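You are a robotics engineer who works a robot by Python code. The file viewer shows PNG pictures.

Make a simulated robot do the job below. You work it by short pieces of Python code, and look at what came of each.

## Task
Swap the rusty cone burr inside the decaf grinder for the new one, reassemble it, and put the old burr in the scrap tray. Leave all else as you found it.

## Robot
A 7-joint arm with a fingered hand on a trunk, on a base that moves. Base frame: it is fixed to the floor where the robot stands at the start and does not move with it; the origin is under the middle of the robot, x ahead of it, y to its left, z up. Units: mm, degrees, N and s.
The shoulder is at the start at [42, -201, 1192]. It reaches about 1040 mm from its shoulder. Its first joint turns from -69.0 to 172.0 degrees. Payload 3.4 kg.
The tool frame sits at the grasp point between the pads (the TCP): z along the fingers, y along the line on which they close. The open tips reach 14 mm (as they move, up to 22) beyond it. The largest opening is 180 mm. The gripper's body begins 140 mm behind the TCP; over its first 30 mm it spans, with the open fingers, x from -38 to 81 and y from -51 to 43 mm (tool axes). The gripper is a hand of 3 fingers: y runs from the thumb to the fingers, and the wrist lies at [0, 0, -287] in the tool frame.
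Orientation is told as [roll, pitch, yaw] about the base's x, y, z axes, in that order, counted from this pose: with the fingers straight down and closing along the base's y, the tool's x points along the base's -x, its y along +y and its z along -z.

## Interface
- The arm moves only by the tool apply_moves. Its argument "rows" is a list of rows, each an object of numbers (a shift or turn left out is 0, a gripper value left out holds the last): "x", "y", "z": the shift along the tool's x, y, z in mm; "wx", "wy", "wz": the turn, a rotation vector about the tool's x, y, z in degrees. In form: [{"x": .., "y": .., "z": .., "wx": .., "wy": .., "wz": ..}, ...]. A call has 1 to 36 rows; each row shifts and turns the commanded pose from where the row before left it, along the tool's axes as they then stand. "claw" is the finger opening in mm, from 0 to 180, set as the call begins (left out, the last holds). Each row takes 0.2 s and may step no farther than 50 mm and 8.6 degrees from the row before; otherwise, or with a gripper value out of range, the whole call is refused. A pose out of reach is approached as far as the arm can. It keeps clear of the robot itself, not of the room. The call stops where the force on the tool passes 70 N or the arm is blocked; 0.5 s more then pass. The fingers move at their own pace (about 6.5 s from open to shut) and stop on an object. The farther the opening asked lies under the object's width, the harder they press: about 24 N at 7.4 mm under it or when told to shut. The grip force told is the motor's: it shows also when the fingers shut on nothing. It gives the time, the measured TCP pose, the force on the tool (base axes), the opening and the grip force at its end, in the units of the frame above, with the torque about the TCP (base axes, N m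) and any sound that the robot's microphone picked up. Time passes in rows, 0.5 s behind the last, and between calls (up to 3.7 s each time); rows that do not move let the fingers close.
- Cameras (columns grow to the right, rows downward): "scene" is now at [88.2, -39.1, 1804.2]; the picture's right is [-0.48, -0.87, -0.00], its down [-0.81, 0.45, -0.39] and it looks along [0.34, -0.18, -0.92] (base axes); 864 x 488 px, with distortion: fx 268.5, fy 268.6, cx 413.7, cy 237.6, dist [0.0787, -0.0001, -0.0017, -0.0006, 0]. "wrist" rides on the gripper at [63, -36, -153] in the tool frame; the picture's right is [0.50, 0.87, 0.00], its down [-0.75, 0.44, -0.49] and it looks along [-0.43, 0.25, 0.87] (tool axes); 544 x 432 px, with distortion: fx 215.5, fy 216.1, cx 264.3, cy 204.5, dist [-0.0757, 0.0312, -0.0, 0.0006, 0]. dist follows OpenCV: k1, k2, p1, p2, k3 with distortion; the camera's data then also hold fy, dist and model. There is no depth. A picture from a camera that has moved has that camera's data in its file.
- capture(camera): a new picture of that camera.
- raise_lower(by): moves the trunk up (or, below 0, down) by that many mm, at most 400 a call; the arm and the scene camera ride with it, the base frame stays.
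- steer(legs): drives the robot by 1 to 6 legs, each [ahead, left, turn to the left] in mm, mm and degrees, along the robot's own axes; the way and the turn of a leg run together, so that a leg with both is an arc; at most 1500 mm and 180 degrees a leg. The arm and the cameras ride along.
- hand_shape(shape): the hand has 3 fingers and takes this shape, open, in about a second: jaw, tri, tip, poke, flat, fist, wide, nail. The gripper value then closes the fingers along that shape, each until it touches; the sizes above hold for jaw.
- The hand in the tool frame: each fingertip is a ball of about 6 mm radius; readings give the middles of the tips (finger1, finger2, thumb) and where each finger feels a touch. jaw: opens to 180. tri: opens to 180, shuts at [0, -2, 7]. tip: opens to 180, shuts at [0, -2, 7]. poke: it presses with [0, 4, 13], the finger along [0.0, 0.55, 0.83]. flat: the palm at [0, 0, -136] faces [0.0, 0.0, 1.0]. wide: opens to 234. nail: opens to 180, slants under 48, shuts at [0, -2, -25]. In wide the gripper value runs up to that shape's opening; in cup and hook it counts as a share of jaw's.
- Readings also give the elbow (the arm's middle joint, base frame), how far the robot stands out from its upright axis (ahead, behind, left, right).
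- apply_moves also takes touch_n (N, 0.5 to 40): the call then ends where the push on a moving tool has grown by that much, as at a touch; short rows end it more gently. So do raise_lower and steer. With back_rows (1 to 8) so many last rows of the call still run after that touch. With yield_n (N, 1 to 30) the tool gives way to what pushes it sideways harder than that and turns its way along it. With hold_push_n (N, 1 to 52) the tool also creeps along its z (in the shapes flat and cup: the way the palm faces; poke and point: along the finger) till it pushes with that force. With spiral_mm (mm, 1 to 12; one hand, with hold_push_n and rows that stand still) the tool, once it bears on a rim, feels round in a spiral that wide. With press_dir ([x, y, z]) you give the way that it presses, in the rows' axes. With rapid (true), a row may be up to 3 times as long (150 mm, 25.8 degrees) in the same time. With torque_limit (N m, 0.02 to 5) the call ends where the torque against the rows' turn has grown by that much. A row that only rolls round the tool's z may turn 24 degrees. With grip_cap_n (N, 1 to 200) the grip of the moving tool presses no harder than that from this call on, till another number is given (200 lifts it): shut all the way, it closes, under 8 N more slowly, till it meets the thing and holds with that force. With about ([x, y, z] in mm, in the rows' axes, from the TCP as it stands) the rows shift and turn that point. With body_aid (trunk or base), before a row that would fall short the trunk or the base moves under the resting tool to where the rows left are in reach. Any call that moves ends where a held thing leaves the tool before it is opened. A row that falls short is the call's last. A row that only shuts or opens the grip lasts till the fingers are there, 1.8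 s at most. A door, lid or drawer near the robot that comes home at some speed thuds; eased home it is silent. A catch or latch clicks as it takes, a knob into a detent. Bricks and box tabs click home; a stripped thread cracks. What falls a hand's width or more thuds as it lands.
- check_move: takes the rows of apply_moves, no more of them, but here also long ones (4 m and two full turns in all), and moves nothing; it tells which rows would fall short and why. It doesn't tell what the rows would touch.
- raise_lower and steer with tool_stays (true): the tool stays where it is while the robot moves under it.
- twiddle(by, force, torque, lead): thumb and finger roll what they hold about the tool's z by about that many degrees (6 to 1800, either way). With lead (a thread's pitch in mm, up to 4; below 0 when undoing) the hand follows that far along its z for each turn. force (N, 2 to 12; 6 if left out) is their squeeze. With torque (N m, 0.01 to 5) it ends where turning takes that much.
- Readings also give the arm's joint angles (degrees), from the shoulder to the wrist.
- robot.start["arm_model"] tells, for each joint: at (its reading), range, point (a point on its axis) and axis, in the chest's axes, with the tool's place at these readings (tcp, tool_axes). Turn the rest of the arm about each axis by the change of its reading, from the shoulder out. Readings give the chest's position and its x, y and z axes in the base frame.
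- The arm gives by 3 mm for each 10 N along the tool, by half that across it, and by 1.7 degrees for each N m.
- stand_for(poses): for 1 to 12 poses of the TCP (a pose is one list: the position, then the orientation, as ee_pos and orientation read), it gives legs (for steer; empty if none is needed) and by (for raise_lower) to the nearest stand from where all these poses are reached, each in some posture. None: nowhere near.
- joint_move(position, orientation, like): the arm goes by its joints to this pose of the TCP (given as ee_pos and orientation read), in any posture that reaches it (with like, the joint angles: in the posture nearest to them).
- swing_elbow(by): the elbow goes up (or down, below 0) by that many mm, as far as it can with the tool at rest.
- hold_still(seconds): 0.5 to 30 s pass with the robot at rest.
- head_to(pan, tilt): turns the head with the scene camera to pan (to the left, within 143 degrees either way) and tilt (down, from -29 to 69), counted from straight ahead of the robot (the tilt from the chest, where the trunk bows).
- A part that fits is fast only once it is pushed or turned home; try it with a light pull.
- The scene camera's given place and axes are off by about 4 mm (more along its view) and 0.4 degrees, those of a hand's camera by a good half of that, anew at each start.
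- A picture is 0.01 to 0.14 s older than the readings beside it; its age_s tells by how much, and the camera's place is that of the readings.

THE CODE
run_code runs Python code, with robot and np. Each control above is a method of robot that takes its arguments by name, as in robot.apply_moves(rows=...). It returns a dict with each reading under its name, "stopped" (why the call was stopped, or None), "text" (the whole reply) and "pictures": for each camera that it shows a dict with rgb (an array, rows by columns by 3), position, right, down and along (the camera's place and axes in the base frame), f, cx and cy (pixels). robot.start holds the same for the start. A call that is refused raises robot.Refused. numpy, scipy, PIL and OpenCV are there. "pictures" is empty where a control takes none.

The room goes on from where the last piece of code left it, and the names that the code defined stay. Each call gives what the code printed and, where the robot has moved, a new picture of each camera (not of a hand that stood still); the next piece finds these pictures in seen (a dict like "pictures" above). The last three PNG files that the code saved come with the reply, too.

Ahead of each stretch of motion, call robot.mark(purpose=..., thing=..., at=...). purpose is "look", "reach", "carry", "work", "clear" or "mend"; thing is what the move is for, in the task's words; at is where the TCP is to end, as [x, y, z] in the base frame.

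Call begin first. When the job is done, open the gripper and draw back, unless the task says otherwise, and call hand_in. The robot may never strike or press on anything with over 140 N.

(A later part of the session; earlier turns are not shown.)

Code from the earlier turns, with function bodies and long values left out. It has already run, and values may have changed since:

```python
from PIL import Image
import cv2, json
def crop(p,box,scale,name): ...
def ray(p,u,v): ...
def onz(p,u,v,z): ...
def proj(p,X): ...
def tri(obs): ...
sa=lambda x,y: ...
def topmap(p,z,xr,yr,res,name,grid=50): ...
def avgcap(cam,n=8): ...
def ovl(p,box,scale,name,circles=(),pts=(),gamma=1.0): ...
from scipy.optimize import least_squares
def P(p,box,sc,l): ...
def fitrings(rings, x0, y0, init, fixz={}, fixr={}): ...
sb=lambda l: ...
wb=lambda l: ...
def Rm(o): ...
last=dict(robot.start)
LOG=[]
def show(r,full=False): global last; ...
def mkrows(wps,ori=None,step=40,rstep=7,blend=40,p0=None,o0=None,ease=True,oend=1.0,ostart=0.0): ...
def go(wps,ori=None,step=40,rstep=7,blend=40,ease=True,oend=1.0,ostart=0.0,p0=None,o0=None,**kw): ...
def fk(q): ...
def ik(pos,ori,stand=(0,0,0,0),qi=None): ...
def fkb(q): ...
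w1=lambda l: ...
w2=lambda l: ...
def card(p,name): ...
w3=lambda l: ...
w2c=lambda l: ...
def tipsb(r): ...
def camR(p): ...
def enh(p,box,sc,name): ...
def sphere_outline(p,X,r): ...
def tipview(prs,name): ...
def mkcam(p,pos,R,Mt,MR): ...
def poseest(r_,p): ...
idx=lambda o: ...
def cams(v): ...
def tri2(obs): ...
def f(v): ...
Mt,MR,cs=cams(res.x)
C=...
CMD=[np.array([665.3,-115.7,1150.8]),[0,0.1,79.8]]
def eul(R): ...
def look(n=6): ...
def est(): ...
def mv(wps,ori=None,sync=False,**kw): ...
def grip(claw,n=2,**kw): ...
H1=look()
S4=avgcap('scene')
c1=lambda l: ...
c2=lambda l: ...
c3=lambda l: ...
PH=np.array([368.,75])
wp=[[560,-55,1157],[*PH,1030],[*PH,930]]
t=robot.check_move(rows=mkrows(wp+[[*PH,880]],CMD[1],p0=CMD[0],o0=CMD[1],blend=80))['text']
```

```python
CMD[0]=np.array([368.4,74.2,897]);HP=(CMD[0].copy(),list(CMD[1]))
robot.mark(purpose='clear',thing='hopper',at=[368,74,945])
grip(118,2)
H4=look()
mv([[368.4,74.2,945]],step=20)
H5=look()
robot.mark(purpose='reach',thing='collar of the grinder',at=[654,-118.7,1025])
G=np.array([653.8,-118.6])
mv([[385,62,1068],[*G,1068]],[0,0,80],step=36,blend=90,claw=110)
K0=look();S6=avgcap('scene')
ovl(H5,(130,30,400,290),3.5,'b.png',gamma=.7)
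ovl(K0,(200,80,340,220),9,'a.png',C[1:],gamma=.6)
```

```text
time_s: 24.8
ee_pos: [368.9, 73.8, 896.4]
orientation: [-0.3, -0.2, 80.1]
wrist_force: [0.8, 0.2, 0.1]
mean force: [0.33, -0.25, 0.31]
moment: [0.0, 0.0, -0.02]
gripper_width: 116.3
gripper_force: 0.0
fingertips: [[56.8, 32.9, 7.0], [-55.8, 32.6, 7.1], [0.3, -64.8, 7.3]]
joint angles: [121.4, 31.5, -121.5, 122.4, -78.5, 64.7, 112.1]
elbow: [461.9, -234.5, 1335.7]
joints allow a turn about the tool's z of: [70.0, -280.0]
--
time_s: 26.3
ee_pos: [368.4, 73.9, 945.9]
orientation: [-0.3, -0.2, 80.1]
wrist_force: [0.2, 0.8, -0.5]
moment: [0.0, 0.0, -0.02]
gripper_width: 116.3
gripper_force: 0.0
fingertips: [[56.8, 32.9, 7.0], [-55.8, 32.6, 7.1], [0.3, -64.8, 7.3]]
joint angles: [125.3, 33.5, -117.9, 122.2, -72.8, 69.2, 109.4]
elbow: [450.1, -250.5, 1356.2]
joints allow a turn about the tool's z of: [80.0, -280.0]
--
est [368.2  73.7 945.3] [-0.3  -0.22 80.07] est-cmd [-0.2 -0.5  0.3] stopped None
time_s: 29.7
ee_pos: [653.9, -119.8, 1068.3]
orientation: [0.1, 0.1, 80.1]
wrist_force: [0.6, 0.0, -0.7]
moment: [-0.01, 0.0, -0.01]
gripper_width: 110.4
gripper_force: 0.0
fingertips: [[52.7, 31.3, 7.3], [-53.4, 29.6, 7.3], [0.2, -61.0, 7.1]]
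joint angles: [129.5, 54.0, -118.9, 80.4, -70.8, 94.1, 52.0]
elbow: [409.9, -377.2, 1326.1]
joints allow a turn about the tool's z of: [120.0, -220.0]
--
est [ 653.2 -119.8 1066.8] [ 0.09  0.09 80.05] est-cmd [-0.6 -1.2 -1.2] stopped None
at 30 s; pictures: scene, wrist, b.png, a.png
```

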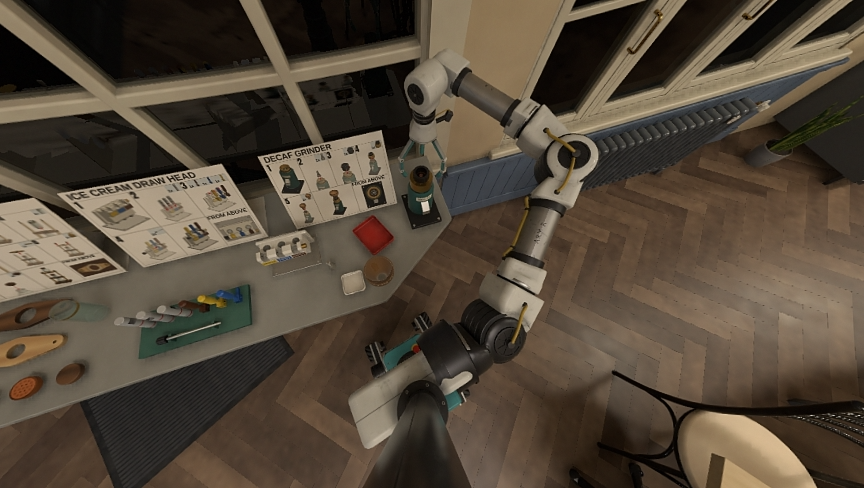

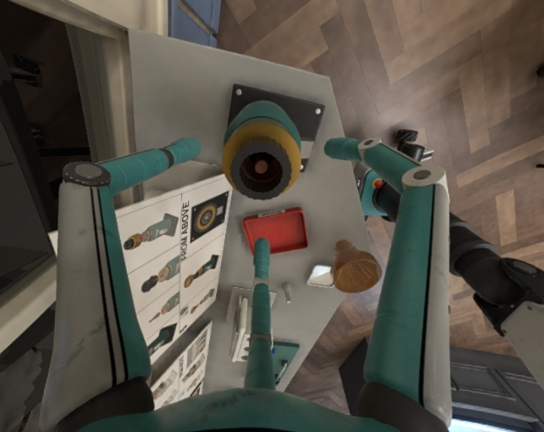

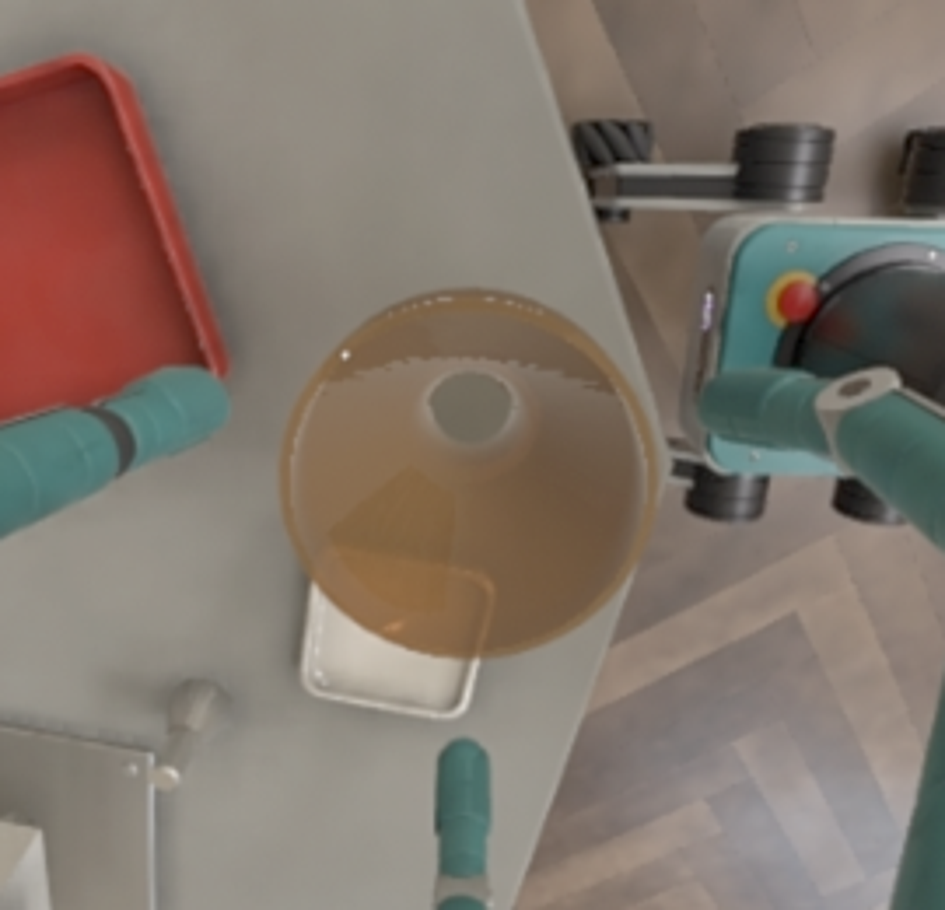

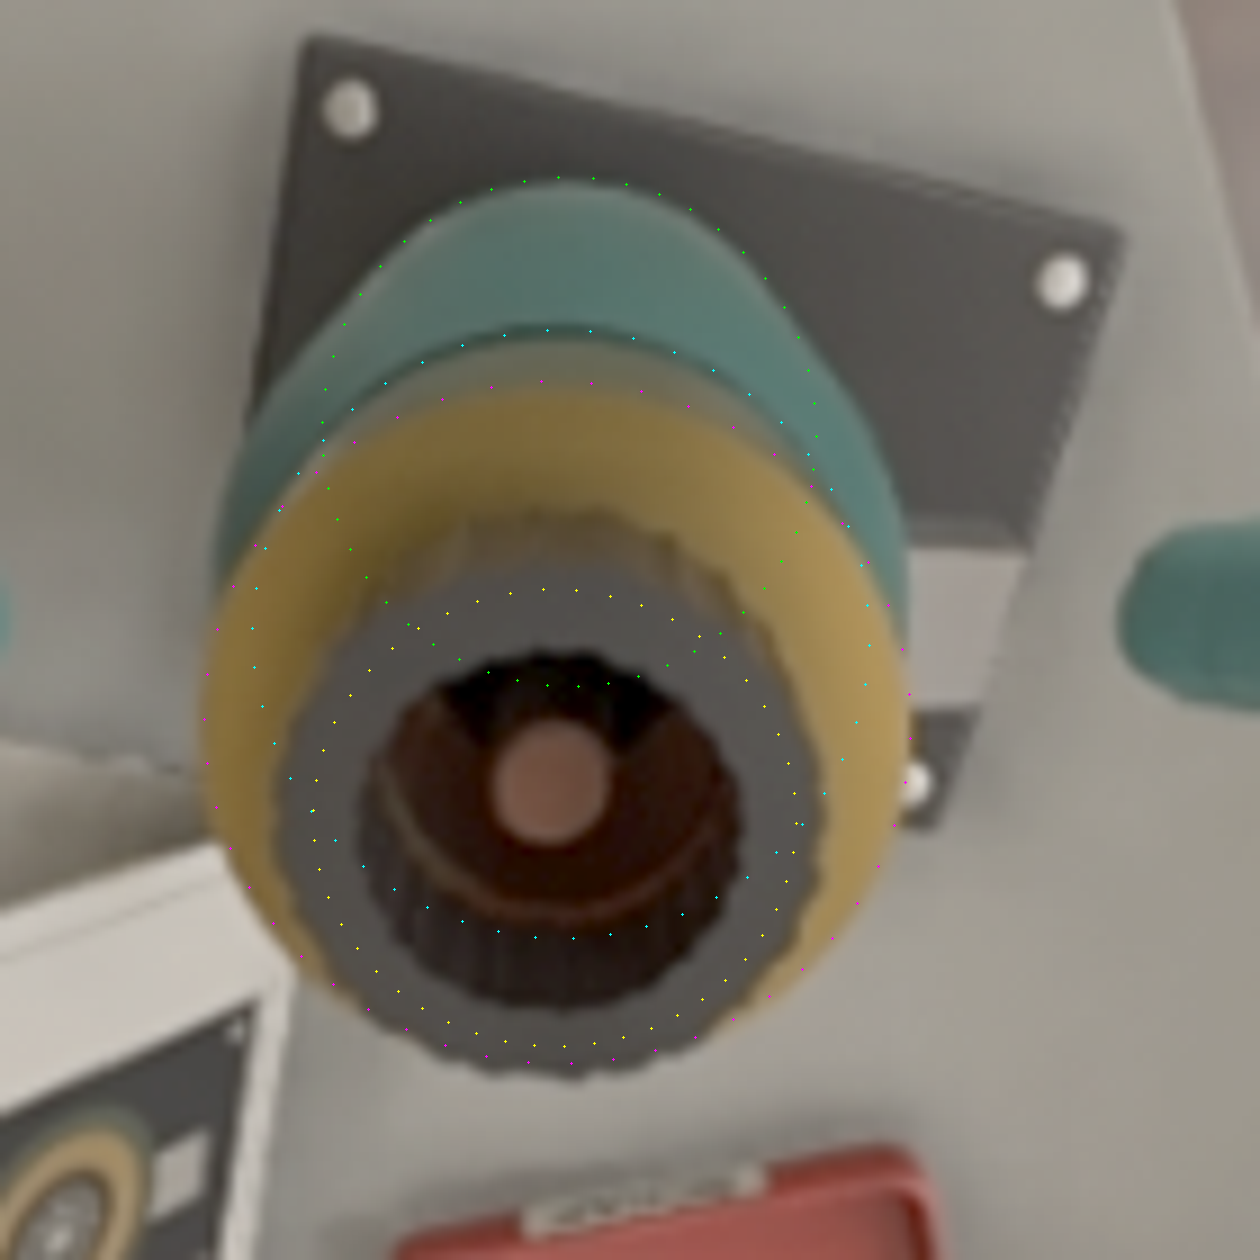

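```python
from scipy.ndimage import map_coordinates, gaussian_filter1d
def edgefit(p,x,y,z,r,w=2.5,arcs=None,fixr=False,it=2,verbose=True):
    im=p['rgb'].astype(float)**.7
    a=np.radians(np.arange(0,360,4)) if arcs is None else np.radians(np.concatenate([np.arange(u,v,3) for u,v in arcs]))
    for _ in range(it):
        rr=np.linspace(r-w,r+w,41);pts=[];wt=[]
        for t in a:
            X=np.stack([x+rr*np.cos(t),y+rr*np.sin(t),z+0*rr],1);uv=proj(p,X)
            pr=np.stack([map_coordinates(im[...,k],[uv[:,1],uv[:,0]],order=1) for k in range(3)],1)
            g=np.linalg.norm(gaussian_filter1d(pr,3,axis=0,order=1,mode='nearest'),axis=1);i=np.argmax(g);pts.append(X[i]);wt.append(g[i])
        pts=np.array(pts);wt=np.sqrt(np.minimum(np.array(wt)/np.median(wt),1))
        fr=least_squares(lambda v:wt*(np.hypot(pts[:,0]-v[0],pts[:,1]-v[1])-(r if fixr else v[2])),[x,y,r],loss='cauchy',f_scale=.4)
        x,y=fr.x[:2];r=r if fixr else fr.x[2]
    if verbose: print('circle',np.round([x,y,z,r],2),'mad',np.median(abs(fr.fun)).round(2))
    return (x,y,z,r)
a=edgefit(K0,654,-119.4,1030,28.5);b=edgefit(K0,654,-119.4,1030,19.5);c=edgefit(K0,654,-119.4,1005,40.5,arcs=[(150,430)]);d=edgefit(K0,654,-119.4,1022,6.5)
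print(K0['pose'][0])
```

```text
circle [ 654.39 -118.41 1030.     28.74] mad 0.29
circle [ 654.18 -117.93 1030.     19.85] mad 0.15
circle [ 654.2  -118.32 1005.     40.97] mad 0.15
circle [ 655.13 -121.24 1022.      6.54] mad 0.33
[ 653.23072379 -119.82242584 1066.7806377 ]
at 30 s; pictures: none, as the robot has not moved
```

```python
CMD[0]=np.array([653.4,-119.6,1067.4]);CMD[1]=[.05,.05,80.03];G=np.array([654.3,-118.3])
mv([[*G,1050],[*G,1025]],[0,0,80],step=10,claw=70)
K1=look()
grip(45,2,grip_cap_n=14)
K2=look()
mv([[*G,1085]],step=5,touch_n=8)
K3=look();S7=avgcap('scene')
ovl(K2,(190,80,340,240),7,'a.png',C[1:],gamma=.6)
ovl(K3,(190,80,340,240),7,'b.png',C[1:],gamma=.6)
ovl(S7,(385,110,475,235),9,'c.png',gamma=.7)
```

```text
time_s: 31.7
ee_pos: [654.5, -116.5, 1026.1]
orientation: [0.0, 0.1, 80.1]
wrist_force: [0.2, -0.8, 0.5]
moment: [-0.02, 0.01, -0.01]
gripper_width: 69.7
gripper_force: 0.1
fingertips: [[36.3, 20.9, 6.8], [-36.6, 21.0, 7.1], [-0.1, -40.7, 8.1]]
joint angles: [125.9, 55.0, -119.2, 82.6, -72.7, 90.0, 53.1]
elbow: [415.4, -380.6, 1307.1]
joints allow a turn about the tool's z of: [120.0, -220.0]
--
est [ 654.8 -117.1 1025.1] [-0.000e+00  6.000e-02  8.009e+01] est-cmd [0.5 1.2 0.1] stopped None
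time_s: 32.9
ee_pos: [655.0, -116.6, 1025.6]
orientation: [0.0, 0.2, 80.0]
wrist_force: [1.8, -0.8, -0.4]
mean force: [1.01, -0.39, 0.39]
moment: [0.03, -0.04, -0.07]
gripper_width: 52.9
gripper_force: 14.5
fingertips: [[29.6, 16.7, 7.2], [-26.8, 15.2, 6.6], [0.6, -31.9, 6.4]]
touch: [[25.5, 15.7, 7.0], [-23.1, 14.1, 6.8], [0.2, -29.0, 6.8]]
joint angles: [125.9, 55.0, -119.2, 82.5, -72.7, 90.0, 53.1]
elbow: [415.4, -380.6, 1307.1]
joints allow a turn about the tool's z of: [120.0, -220.0]
--
time_s: 34.2
ee_pos: [655.7, -117.4, 1026.0]
orientation: [0.0, 0.0, 79.9]
wrist_force: [1.0, 1.5, -0.1]
moment: [0.05, -0.02, -0.06]
gripper_width: 52.6
gripper_force: 13.9
fingertips: [[28.6, 16.7, 7.6], [-27.3, 15.5, 7.2], [0.6, -31.9, 6.4]]
touch: [[25.4, 14.0, 7.1], [-23.8, 14.7, 7.2], [0.8, -27.9, 7.1]]
joint angles: [125.8, 55.2, -118.9, 82.6, -72.8, 90.1, 53.2]
elbow: [415.0, -381.9, 1305.9]
joints allow a turn about the tool's z of: [120.0, -220.0]
stopped in row 4: the force on the tool changed by as much as was asked; the commanded pose now lies on the row's line, as far along as the tool got
--
est [ 655.2 -117.9 1024.7] [ 0.000e+00 -1.000e-02  7.992e+01] est-cmd [  0.9   0.4 -60.3] stopped stopped in row 4: the force on the tool changed by as much as was asked; the commanded pose now lies on the row's line, as far along as the tool got
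at 34 s; pictures: scene, wrist, a.png, b.png, c.png
```

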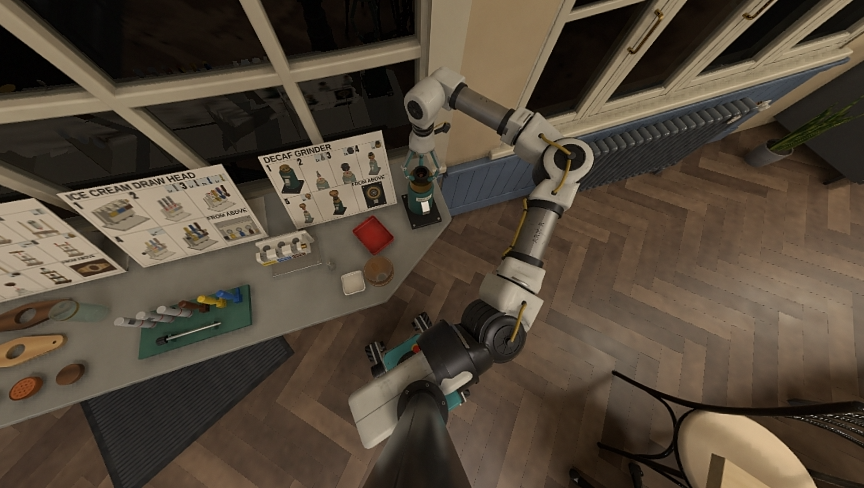

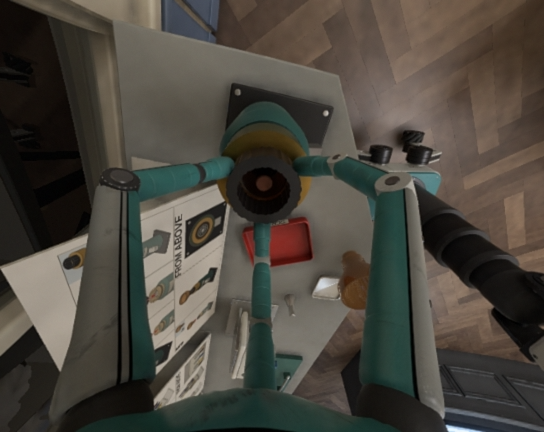

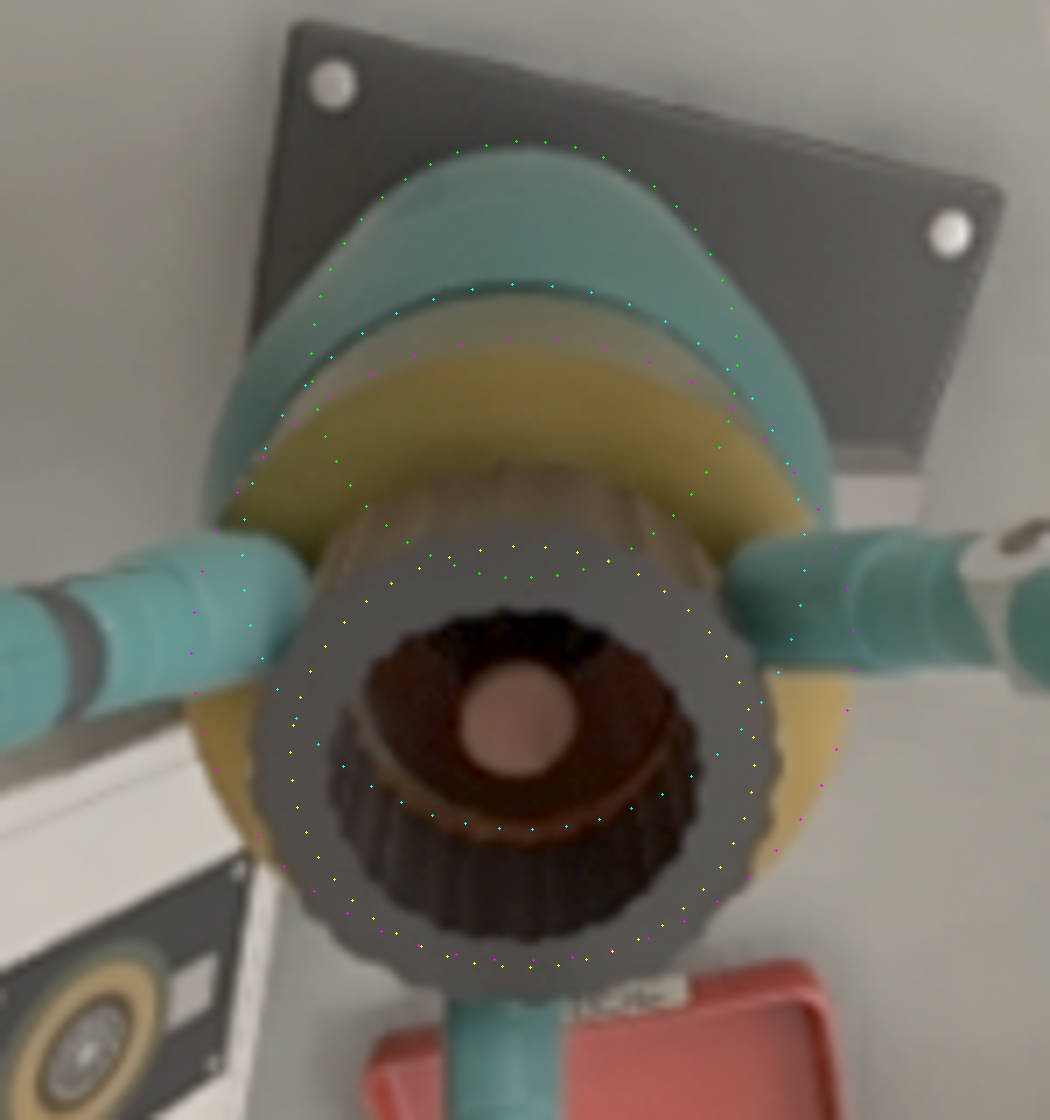

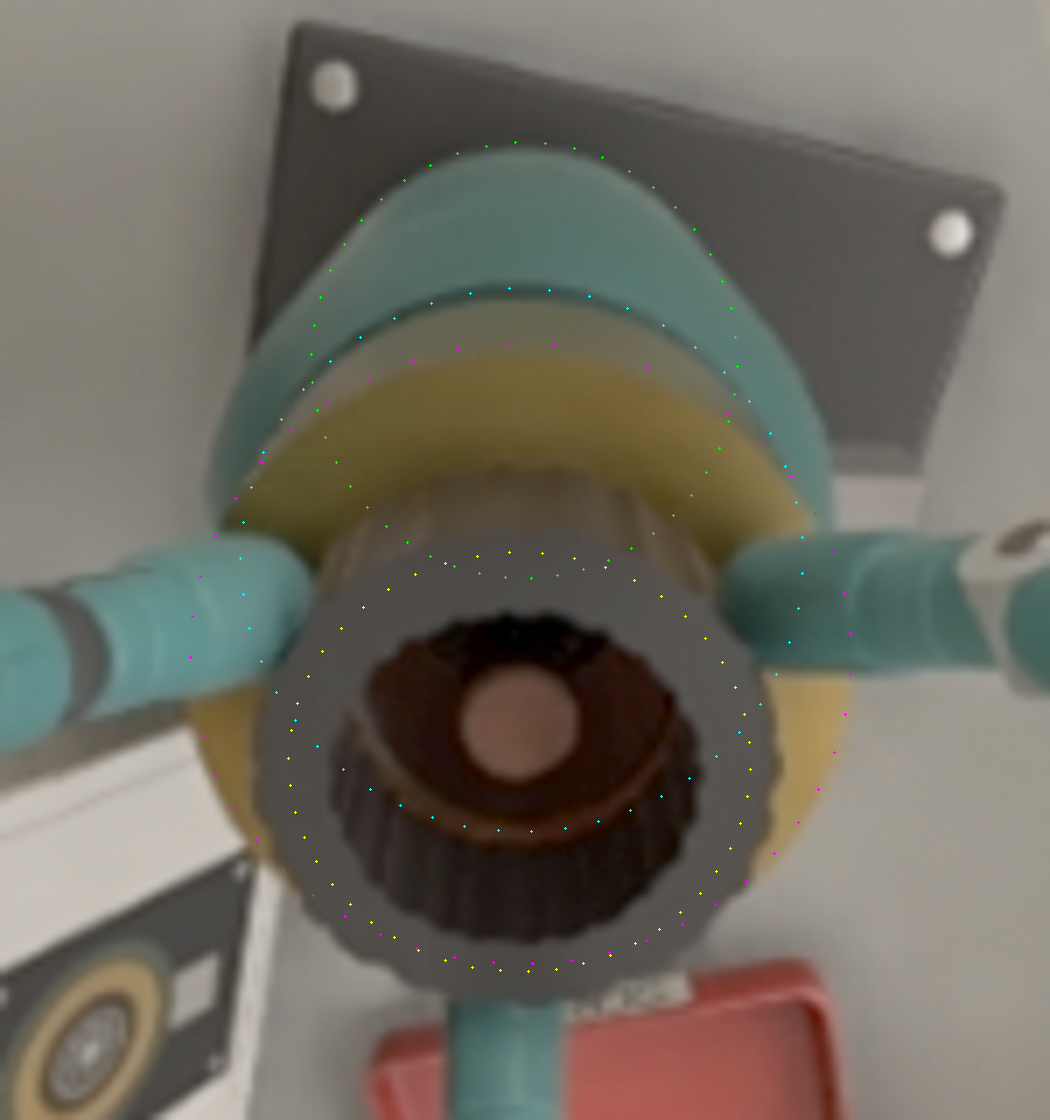

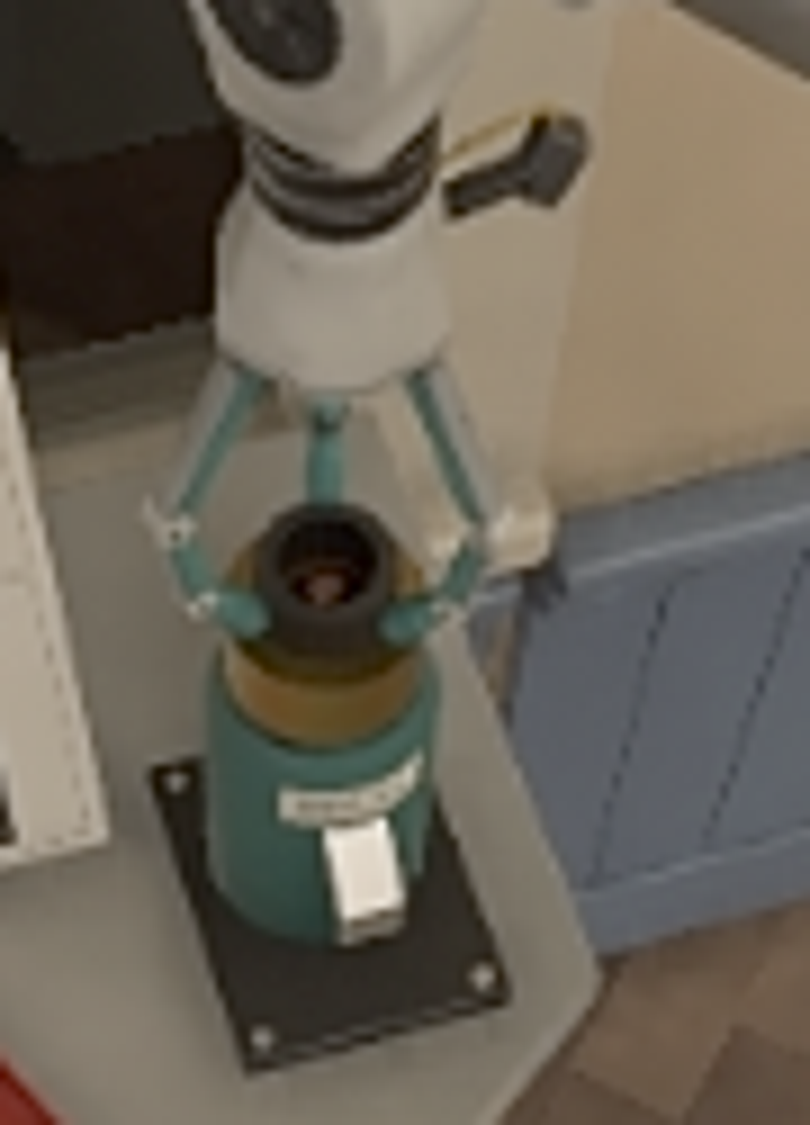

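```python
def tipcirc(r=None):
    t=np.array((r or last)['fingertips'])[:,:2];A=2*(t[1:]-t[0]);c=np.linalg.solve(A,(t[1:]**2).sum(1)-(t[0]**2).sum());return c.round(1),round(float(np.linalg.norm(t[0]-c)),1)
for K in (K1,K2,K3):
    a=edgefit(K,654.3,-118.3,1030,28.7);b=edgefit(K,654.3,-118.3,1030,19.8)
    print('tool',(K['pose'][1].T@(np.array(a[:3])-K['pose'][0])).round(1),tipcirc(K['rd']))
def turn(deg,dz=0,per=8,about=None,**kw):
    n=int(np.ceil(abs(deg)/per));w=np.r_[.5,np.ones(n-1),.5];w/=w.sum()
    if about is not None: kw['about']=about
    r=show(robot.apply_moves(rows=[{'wz':float(-deg*k),'z':float(-dz*k)} for k in w],**kw))
    pos,e=est();print('est',pos.round(1),e.round(2),tipcirc());CMD[0]=pos;CMD[1]=list(e);return r
robot.mark(purpose='work',thing='collar of the grinder (unscrew)',at=[*G,1026])
turn(40,0,per=5,about=[0.5,0.4,0],torque_limit=1.0,grip_cap_n=24,claw=42)
K4=look()
ovl(K4,(190,80,340,240),7,'b.png',C[1:],gamma=.6)
```

```text
circle [ 654.4  -117.44 1030.     28.94] mad 0.29
circle [ 654.26 -117.15 1030.     20.04] mad 0.19
tool [ 0.4  0.3 -4.9] (array([-0.2,  0.9]), 41.6)
circle [ 654.43 -117.53 1030.     28.97] mad 0.29
circle [ 654.22 -117.2  1030.     20.03] mad 0.19
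tool [ 0.5  0.8 -5.4] (array([1.8, 0.3]), 32.2)
circle [ 654.16 -117.84 1030.     28.9 ] mad 0.33
circle [ 653.96 -117.58 1030.     19.97] mad 0.18
tool [ 0.1  1.1 -5.3] (array([1. , 0.2]), 32.1)
time_s: 36.5
ee_pos: [653.1, -112.9, 1025.0]
orientation: [0.0, -0.2, 120.1]
wrist_force: [-5.0, 9.3, -0.9]
moment: [-0.07, -0.04, -0.1]
gripper_width: 51.9
gripper_force: 23.6
fingertips: [[33.2, 16.0, 6.6], [-22.1, 15.6, 6.5], [0.4, -30.3, 6.1]]
touch: [[30.4, 14.6, 6.8], [-19.0, 15.5, 5.7], [0.4, -28.0, 6.0]]
joint angles: [124.4, 55.7, -116.7, 82.8, -73.5, 90.9, 13.5]
elbow: [413.4, -382.4, 1298.3]
joints allow a turn about the tool's z of: [160.0, -180.0]
--
est [ 652.  -113.5 1025.1] [-1.000e-02 -1.800e-01  1.201e+02] (array([5.7, 0.7]), 31.5)
at 37 s; pictures: scene, wrist, b.png
```

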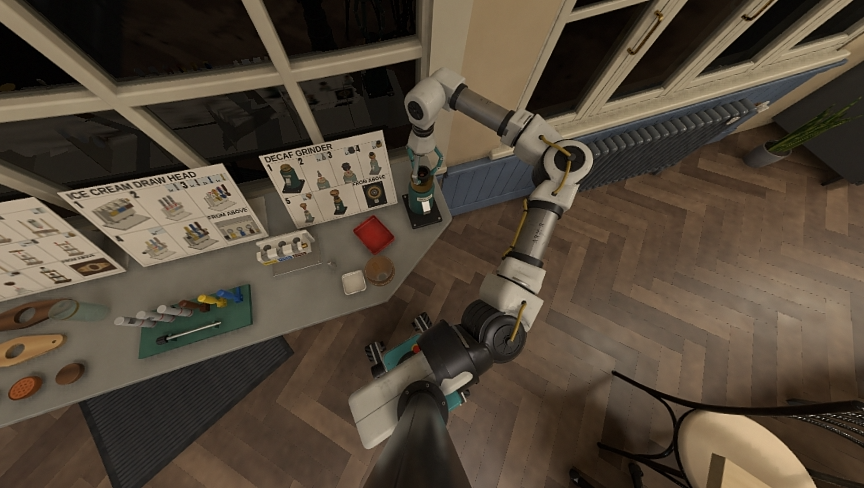

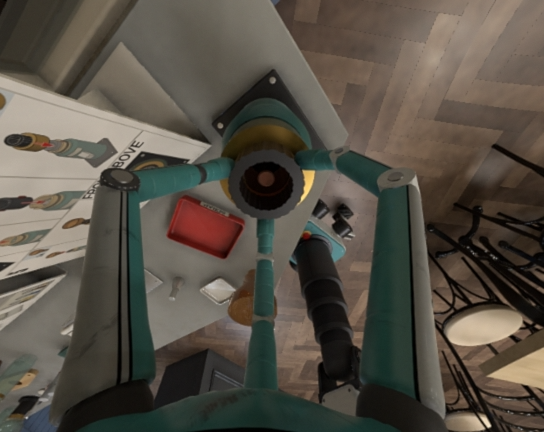

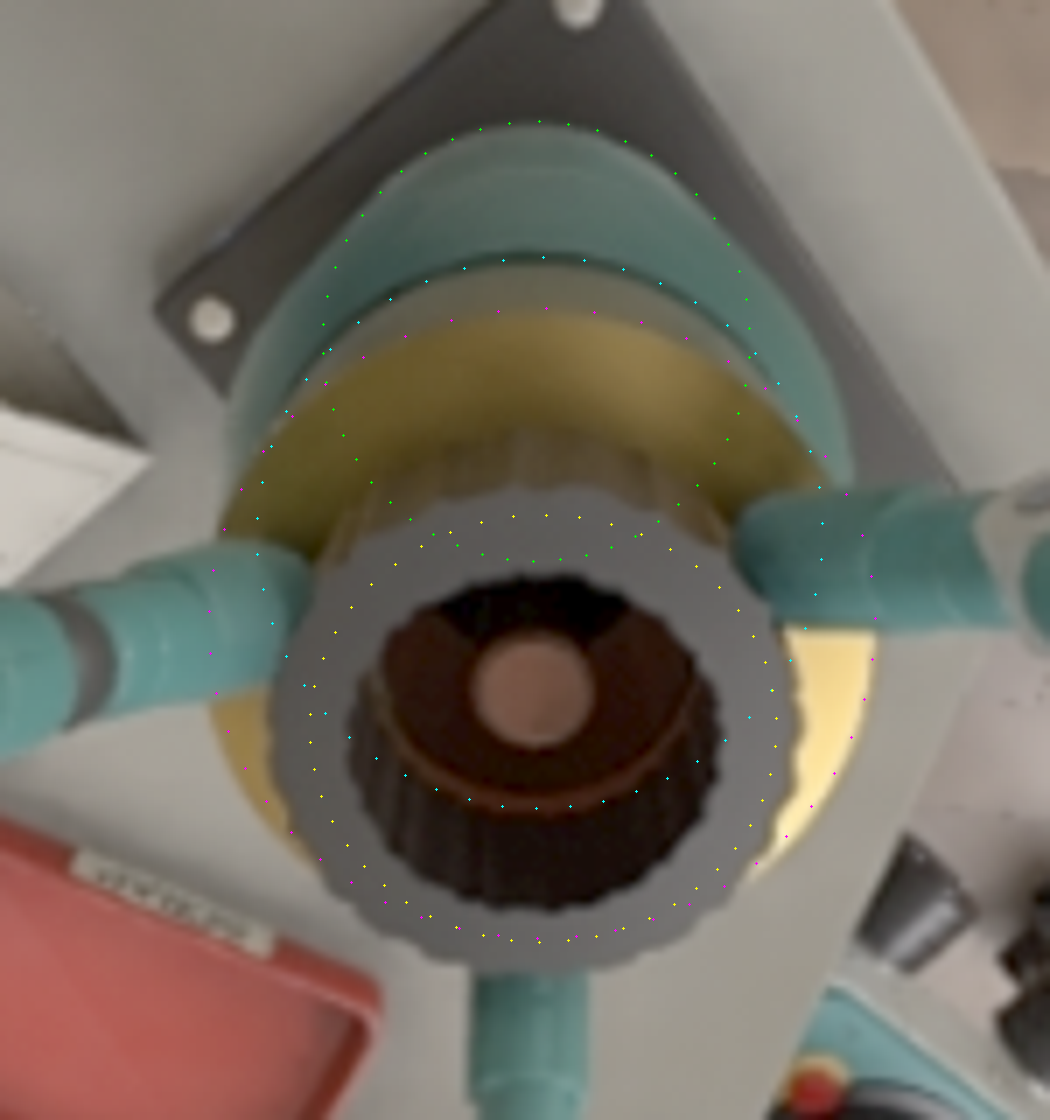

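```python
def polar(p,c,r0,r1,a0=0,nr=130):
    A,Rr=np.meshgrid(np.radians(a0+np.arange(0,360,.25)),np.linspace(r1,r0,nr))
    uv=proj(p,np.stack([c[0]+Rr.ravel()*np.cos(A.ravel()),c[1]+Rr.ravel()*np.sin(A.ravel()),c[2]+0*A.ravel()],1)).reshape(*A.shape,2).astype(np.float32)
    return cv2.remap(np.ascontiguousarray(p['rgb']),uv[...,0],uv[...,1],cv2.INTER_CUBIC)
def knurl(K,c):
    g=polar(K,c,c[3]-1,c[3]+1,0,15).astype(float).mean((0,2));g=g-gaussian_filter1d(g,40,mode='wrap')
    i=gaussian_filter1d(polar(K,c,c[3]-2.5,c[3]-1.8,0,4).astype(float).mean((0,2))-polar(K,c,c[3]+1.8,c[3]+2.5,0,4).astype(float).mean((0,2)),20,mode='wrap')
    g=np.clip(g*i/(i*i+50),-.25,.25);F=np.fft.rfft(g);k=np.argsort(-abs(F[12:80]))[:3]+12
    return [(int(n),round(abs(F[n]),1),round(-np.degrees(np.angle(F[n]))/n%(360/n),1)) for n in k]
ims=[]
for K in (K0,K1,K3,K4):
    a=edgefit(K,654.3,-118.3,1030,28.7);b=edgefit(K,654.3,-118.3,1030,19.9);print(knurl(K,a),knurl(K,b))
    print('tool',(K['pose'][1].T@(np.array(a[:3])-K['pose'][0])).round(1))
    ims.append((255*(polar(K,a,14,34)/255.)**.5).astype(np.uint8))
Image.fromarray(np.vstack(ims)).save('a.png')
print([(l['robot x, y, heading'],l['chest position']) for l in LOG[-5:]])
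```

```text
circle [ 654.39 -118.42 1030.     28.73] mad 0.28
circle [ 654.18 -117.93 1030.     19.85] mad 0.15
[(24, np.float64(64.5), np.float64(9.4)), (22, np.float64(25.2), np.float64(8.7)), (12, np.float64(24.7), np.float64(1.8))] [(24, np.float64(60.7), np.float64(8.8)), (21, np.float64(16.1), np.float64(3.9)), (13, np.float64(15.5), np.float64(5.6))]
tool [-1.6 -1.  36.8]
circle [ 654.4  -117.44 1030.     28.94] mad 0.29
circle [ 654.27 -117.14 1030.     20.04] mad 0.19
[(24, np.float64(67.3), np.float64(8.5)), (12, np.float64(32.2), np.float64(26.7)), (20, np.float64(31.9), np.float64(6.4))] [(24, np.float64(76.9), np.float64(9.1)), (12, np.float64(25.0), np.float64(2.2)), (13, np.float64(21.6), np.float64(2.5))]
tool [ 0.4  0.3 -4.9]
circle [ 654.16 -117.84 1030.     28.9 ] mad 0.33
circle [ 653.96 -117.58 1030.     19.97] mad 0.17
[(24, np.float64(47.2), np.float64(9.2)), (25, np.float64(44.6), np.float64(14.3)), (21, np.float64(42.1), np.float64(2.2))] [(24, np.float64(72.9), np.float64(9.1)), (12, np.float64(22.7), np.float64(3.1)), (13, np.float64(19.9), np.float64(4.4))]
tool [ 0.1  1.1 -5.3]
circle [ 653.38 -117.87 1030.     28.88] mad 0.25
circle [ 653.3  -117.83 1030.     19.95] mad 0.19
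[(24, np.float64(82.1), np.float64(5.6)), (21, np.float64(43.4), np.float64(11.9)), (33, np.float64(37.0), np.float64(7.3))] [(24, np.float64(71.0), np.float64(5.7)), (12, np.float64(26.4), np.float64(14.2)), (13, np.float64(15.2), np.float64(16.8))]
tool [ 4.5  1.  -4.9]
[([0.7, -0.7, 20.3], [27.1, 3.6, 1192.2]), ([0.7, -0.7, 20.3], [27.2, 3.5, 1192.2]), ([0.7, -0.7, 20.3], [25.4, 1.8, 1193.5]), ([0.8, -0.6, 20.3], [27.4, 3.3, 1192.0]), ([0.7, -0.7, 20.3], [26.3, 5.5, 1191.1])]
at 37 s; pictures: a.png
```

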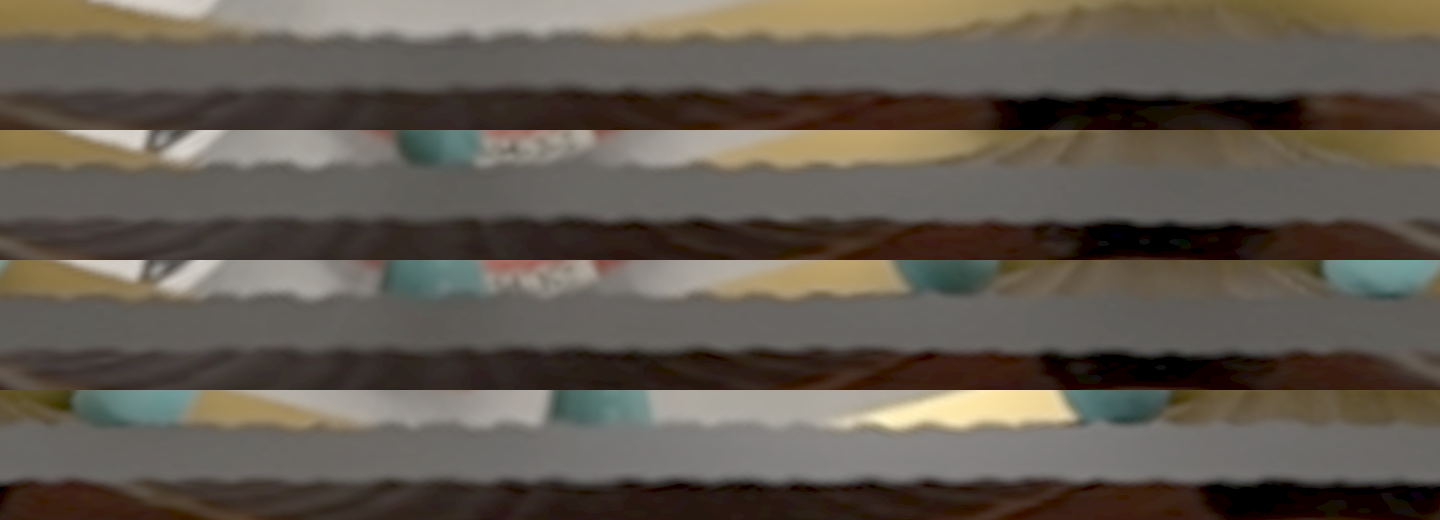

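```python
turn(60,0,per=6,torque_limit=0.5,grip_cap_n=14,hold_push_n=4,press_dir=[0,0,-1])
def colchk():
    K=look();z=K['pose'][0][2]+5
    x,y=K['pose'][0][:2];a=edgefit(K,x,y,z,28.7,w=5,verbose=False);a=edgefit(K,*a);b=edgefit(K,*a[:3],19.9);print(knurl(K,b)[0])
    print('tool',(K['pose'][1].T@(np.array(a[:3])-K['pose'][0])).round(1));return K
K5=colchk()
ovl(K5,(190,80,340,240),7,'b.png',C[1:],gamma=.6)
```

```text
time_s: 39.2
ee_pos: [650.5, -118.4, 1025.9]
orientation: [0.1, -0.3, -180.0]
wrist_force: [-9.9, 0.2, -2.9]
moment: [0.11, 0.08, -0.1]
gripper_width: 51.7
gripper_force: 14.2
fingertips: [[31.2, 18.0, 7.1], [-24.9, 15.0, 7.0], [-0.3, -31.1, 7.2]]
touch: [[27.8, 16.2, 7.7], [-21.4, 14.4, 6.5], [0.8, -28.3, 7.0]]
joint angles: [120.6, 56.5, -110.5, 82.7, -76.3, 94.0, -45.8]
elbow: [418.5, -384.7, 1287.4]
joints allow a turn about the tool's z of: [220.0, -120.0]
--
est [ 650.7 -118.3 1025.9] [ 1.2000e-01 -3.0000e-01  1.7999e+02] (array([4. , 0.8]), 32.2)
circle [ 653.4  -119.57 1030.85   28.6 ] mad 0.25
circle [ 653.41 -119.6  1030.85   19.8 ] mad 0.14
(24, np.float64(74.9), np.float64(1.8))
tool [ 2.7  1.3 -5. ]
at 39 s; pictures: scene, wrist, b.png
```

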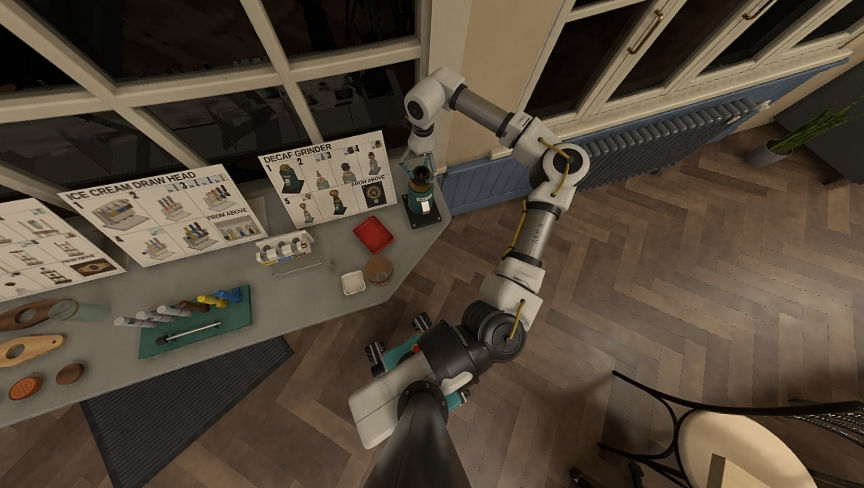

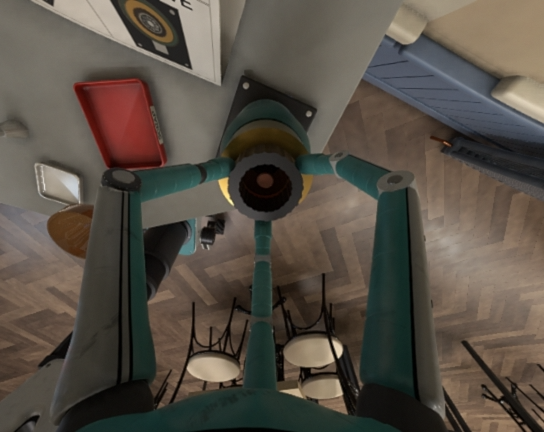

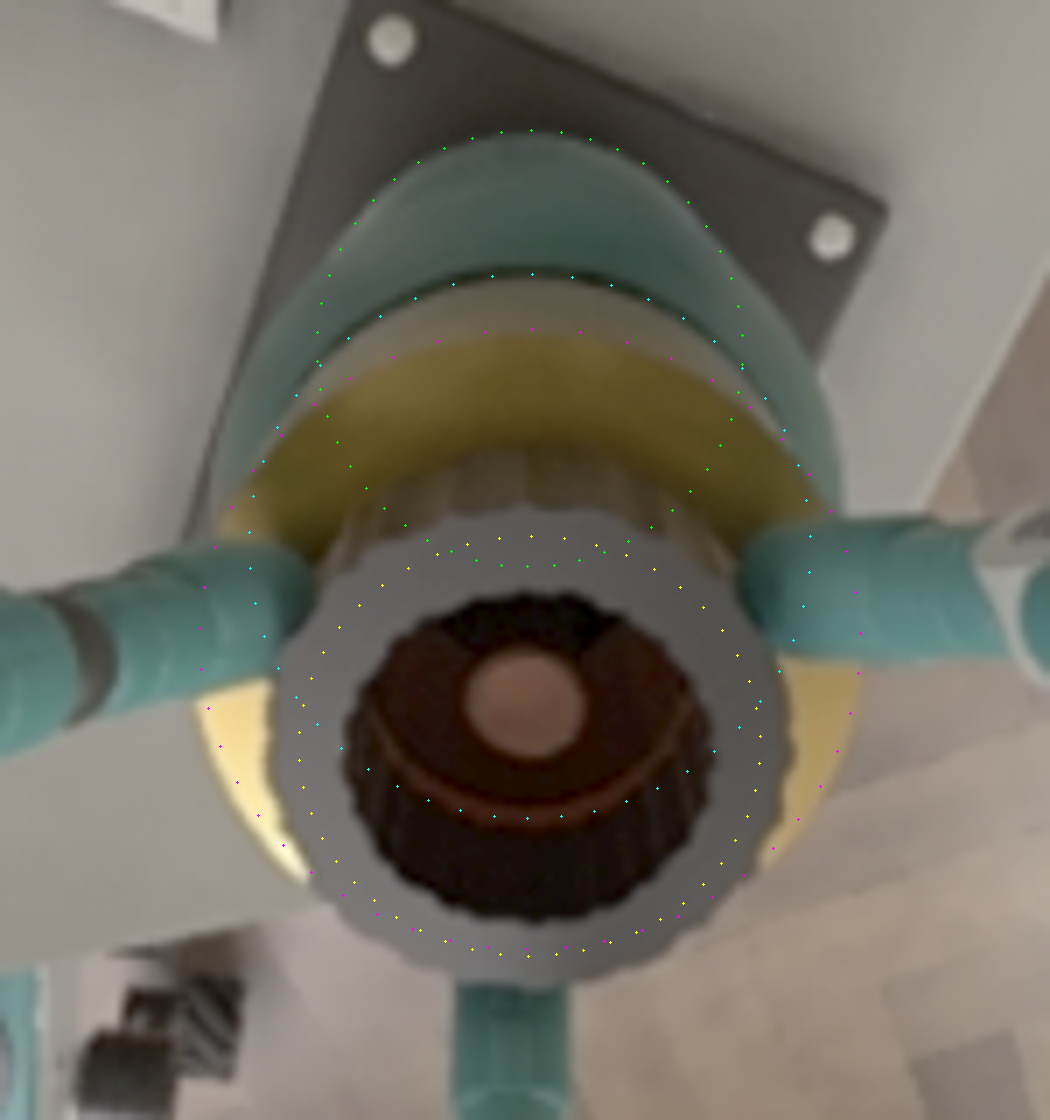

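```python
def turn(deg,dz=0,per=8,about=None,shift=None,**kw):
    n=int(np.ceil(abs(deg)/per));w=np.r_[.5,np.ones(n-1),.5];w/=w.sum()
    if about is not None: kw['about']=about
    rows=[{'wz':float(-deg*k),'z':float(-dz*k)} for k in w]
    if shift is not None: rows[0].update(x=float(shift[0]),y=float(shift[1]))
    r=show(robot.apply_moves(rows=rows,**kw))
    pos,e=est();print('est',pos.round(1),e.round(2),tipcirc());CMD[0]=pos;CMD[1]=list(e);return r
np.set_printoptions(suppress=True)
turn(108,0,per=10,about=[2.5,0.3,0],shift=(-2.5,0),torque_limit=0.5,hold_push_n=4,press_dir=[0,0,-1])
K6=colchk()
ovl(K6,(190,80,340,240),7,'b.png',C[1:],gamma=.6)
```

```text
time_s: 42.1
ee_pos: [655.3, -122.9, 1025.7]
orientation: [-0.4, 0.0, -72.4]
wrist_force: [0.0, -5.2, -6.0]
moment: [-0.04, -0.01, -0.07]
gripper_width: 51.6
gripper_force: 13.9
fingertips: [[31.1, 17.1, 7.4], [-24.2, 16.2, 7.1], [-0.3, -31.1, 7.2]]
touch: [[28.7, 15.0, 6.9], [-19.9, 15.4, 6.4], [1.5, -27.6, 6.8]]
joint angles: [114.4, 57.5, -100.8, 82.1, -80.5, 98.0, -153.3]
elbow: [422.2, -385.5, 1268.8]
joints allow a turn about the tool's z of: [330.0, -10.0]
--
est [ 654.7 -122.7 1025.4] [ -0.37   0.01 -72.33] (array([3.7, 0.6]), 32.0)
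circle [ 654.52 -118.88 1030.43   28.67] mad 0.28
circle [ 654.68 -119.11 1030.43   19.97] mad 0.13
(24, np.float64(66.4), np.float64(5.5))
tool [ 3.7  1.  -5. ]
at 42 s; pictures: scene, wrist, b.png
```

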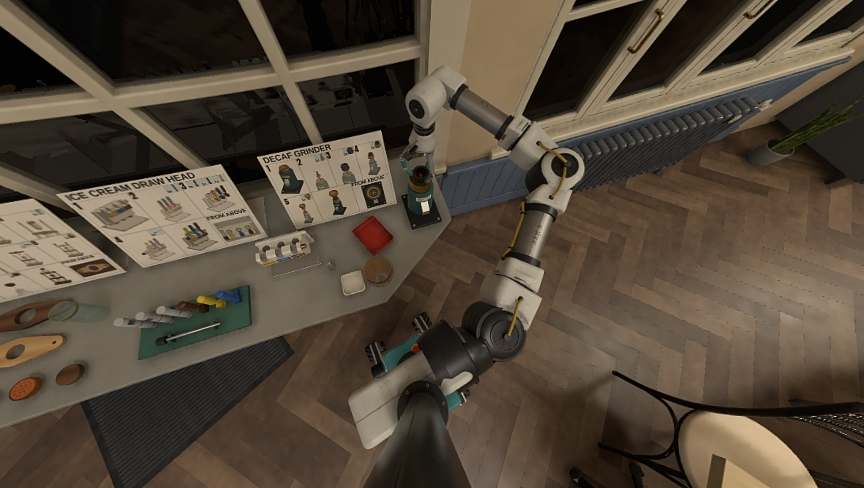

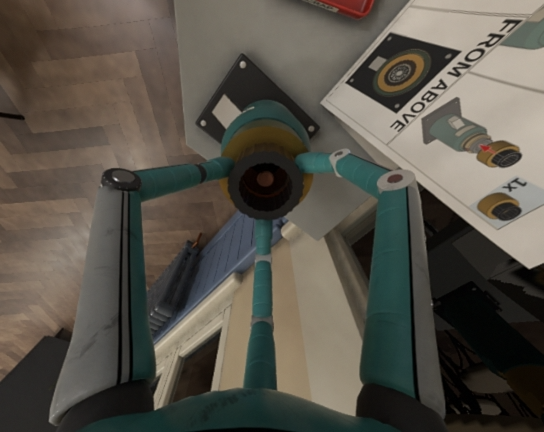

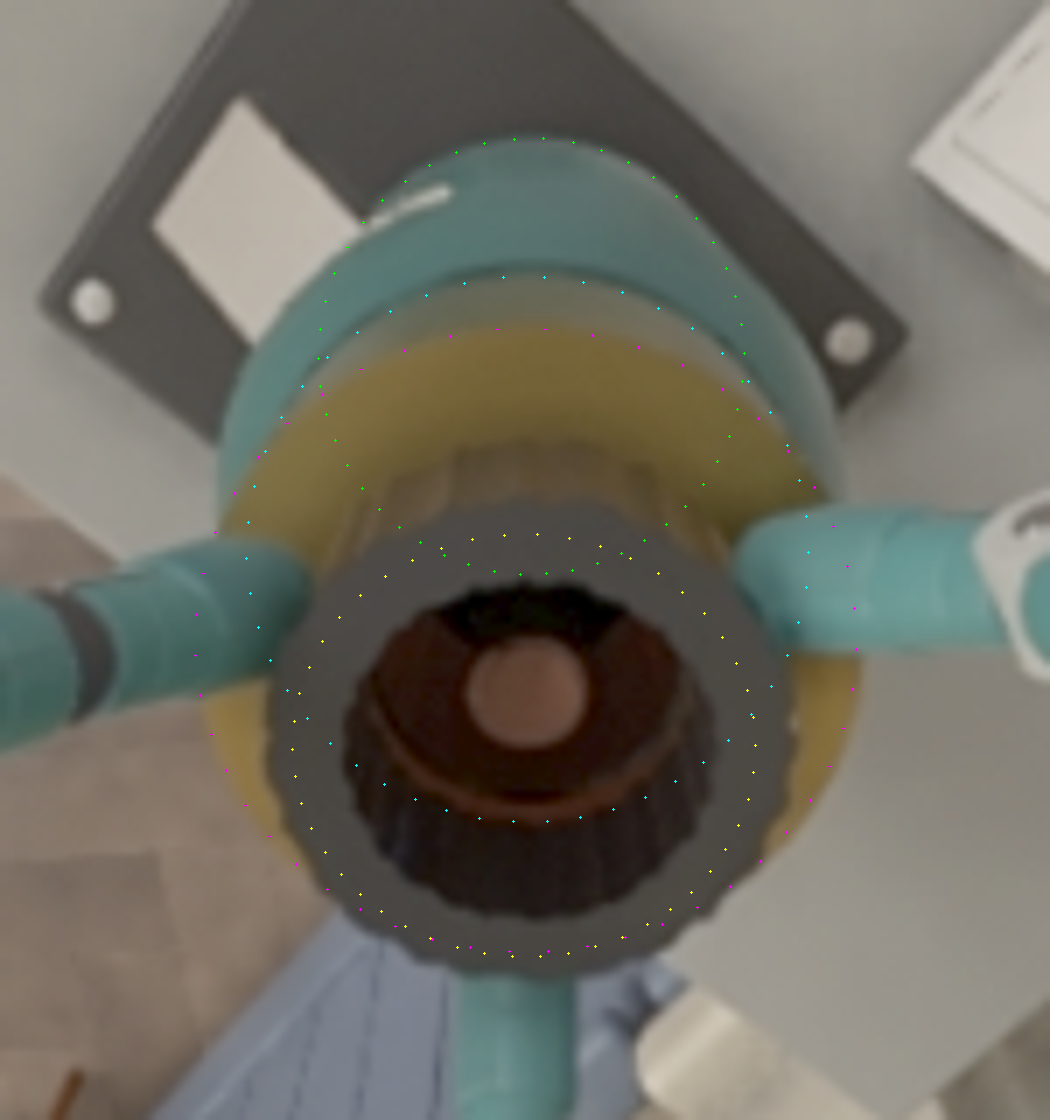

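```python
ovl(K6,(400,70,544,240),7,'c.png',gamma=.8)
def rollback(deg,d,claw):
    sft=Rm(CMD[1]).T@np.array(d,float);sg=np.sign(deg);rem=abs(deg)-8
    n=int(np.ceil(rem/22));w=np.r_[.7,np.ones(n-2),.8,.5];w*=rem/w.sum()
    rows=[{},dict(x=float(sft[0]),y=float(sft[1]),z=float(sft[2]),wz=float(-sg*8))]+[{'wz':float(-sg*k)} for k in w]
    r=show(robot.apply_moves(rows=rows,claw=claw))
    pos,e=est();print('est',pos.round(1),e.round(2));CMD[0]=pos;CMD[1]=list(e);return r
rollback(-305,[-0.5,2.5,-1.2],70)
K7=colchk()
ovl(K7,(190,80,340,240),7,'b.png',C[1:],gamma=.6)
```

```text
time_s: 47.8
ee_pos: [653.4, -117.9, 1029.7]
orientation: [0.1, 0.1, -17.0]
wrist_force: [-0.4, -0.1, -0.6]
moment: [0.02, -0.04, -0.01]
gripper_width: 70.6
gripper_force: 0.1
fingertips: [[36.5, 20.9, 6.6], [-34.4, 21.2, 6.5], [-0.4, -41.4, 6.5]]
joint angles: [122.6, 56.1, -113.3, 82.4, -75.0, 92.7, 150.7]
elbow: [418.2, -386.1, 1294.5]
joints allow a turn about the tool's z of: [20.0, -320.0]
--
est [ 653.1 -118.3 1028.5] [  0.14   0.11 -17.02]
circle [ 653.61 -119.29 1033.48   28.27] mad 0.25
circle [ 653.84 -119.32 1033.48   19.69] mad 0.13
(24, np.float64(63.5), np.float64(5.9))
tool [-0.8 -0.7 -5. ]
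at 48 s; pictures: scene, wrist, c.png, b.png
```

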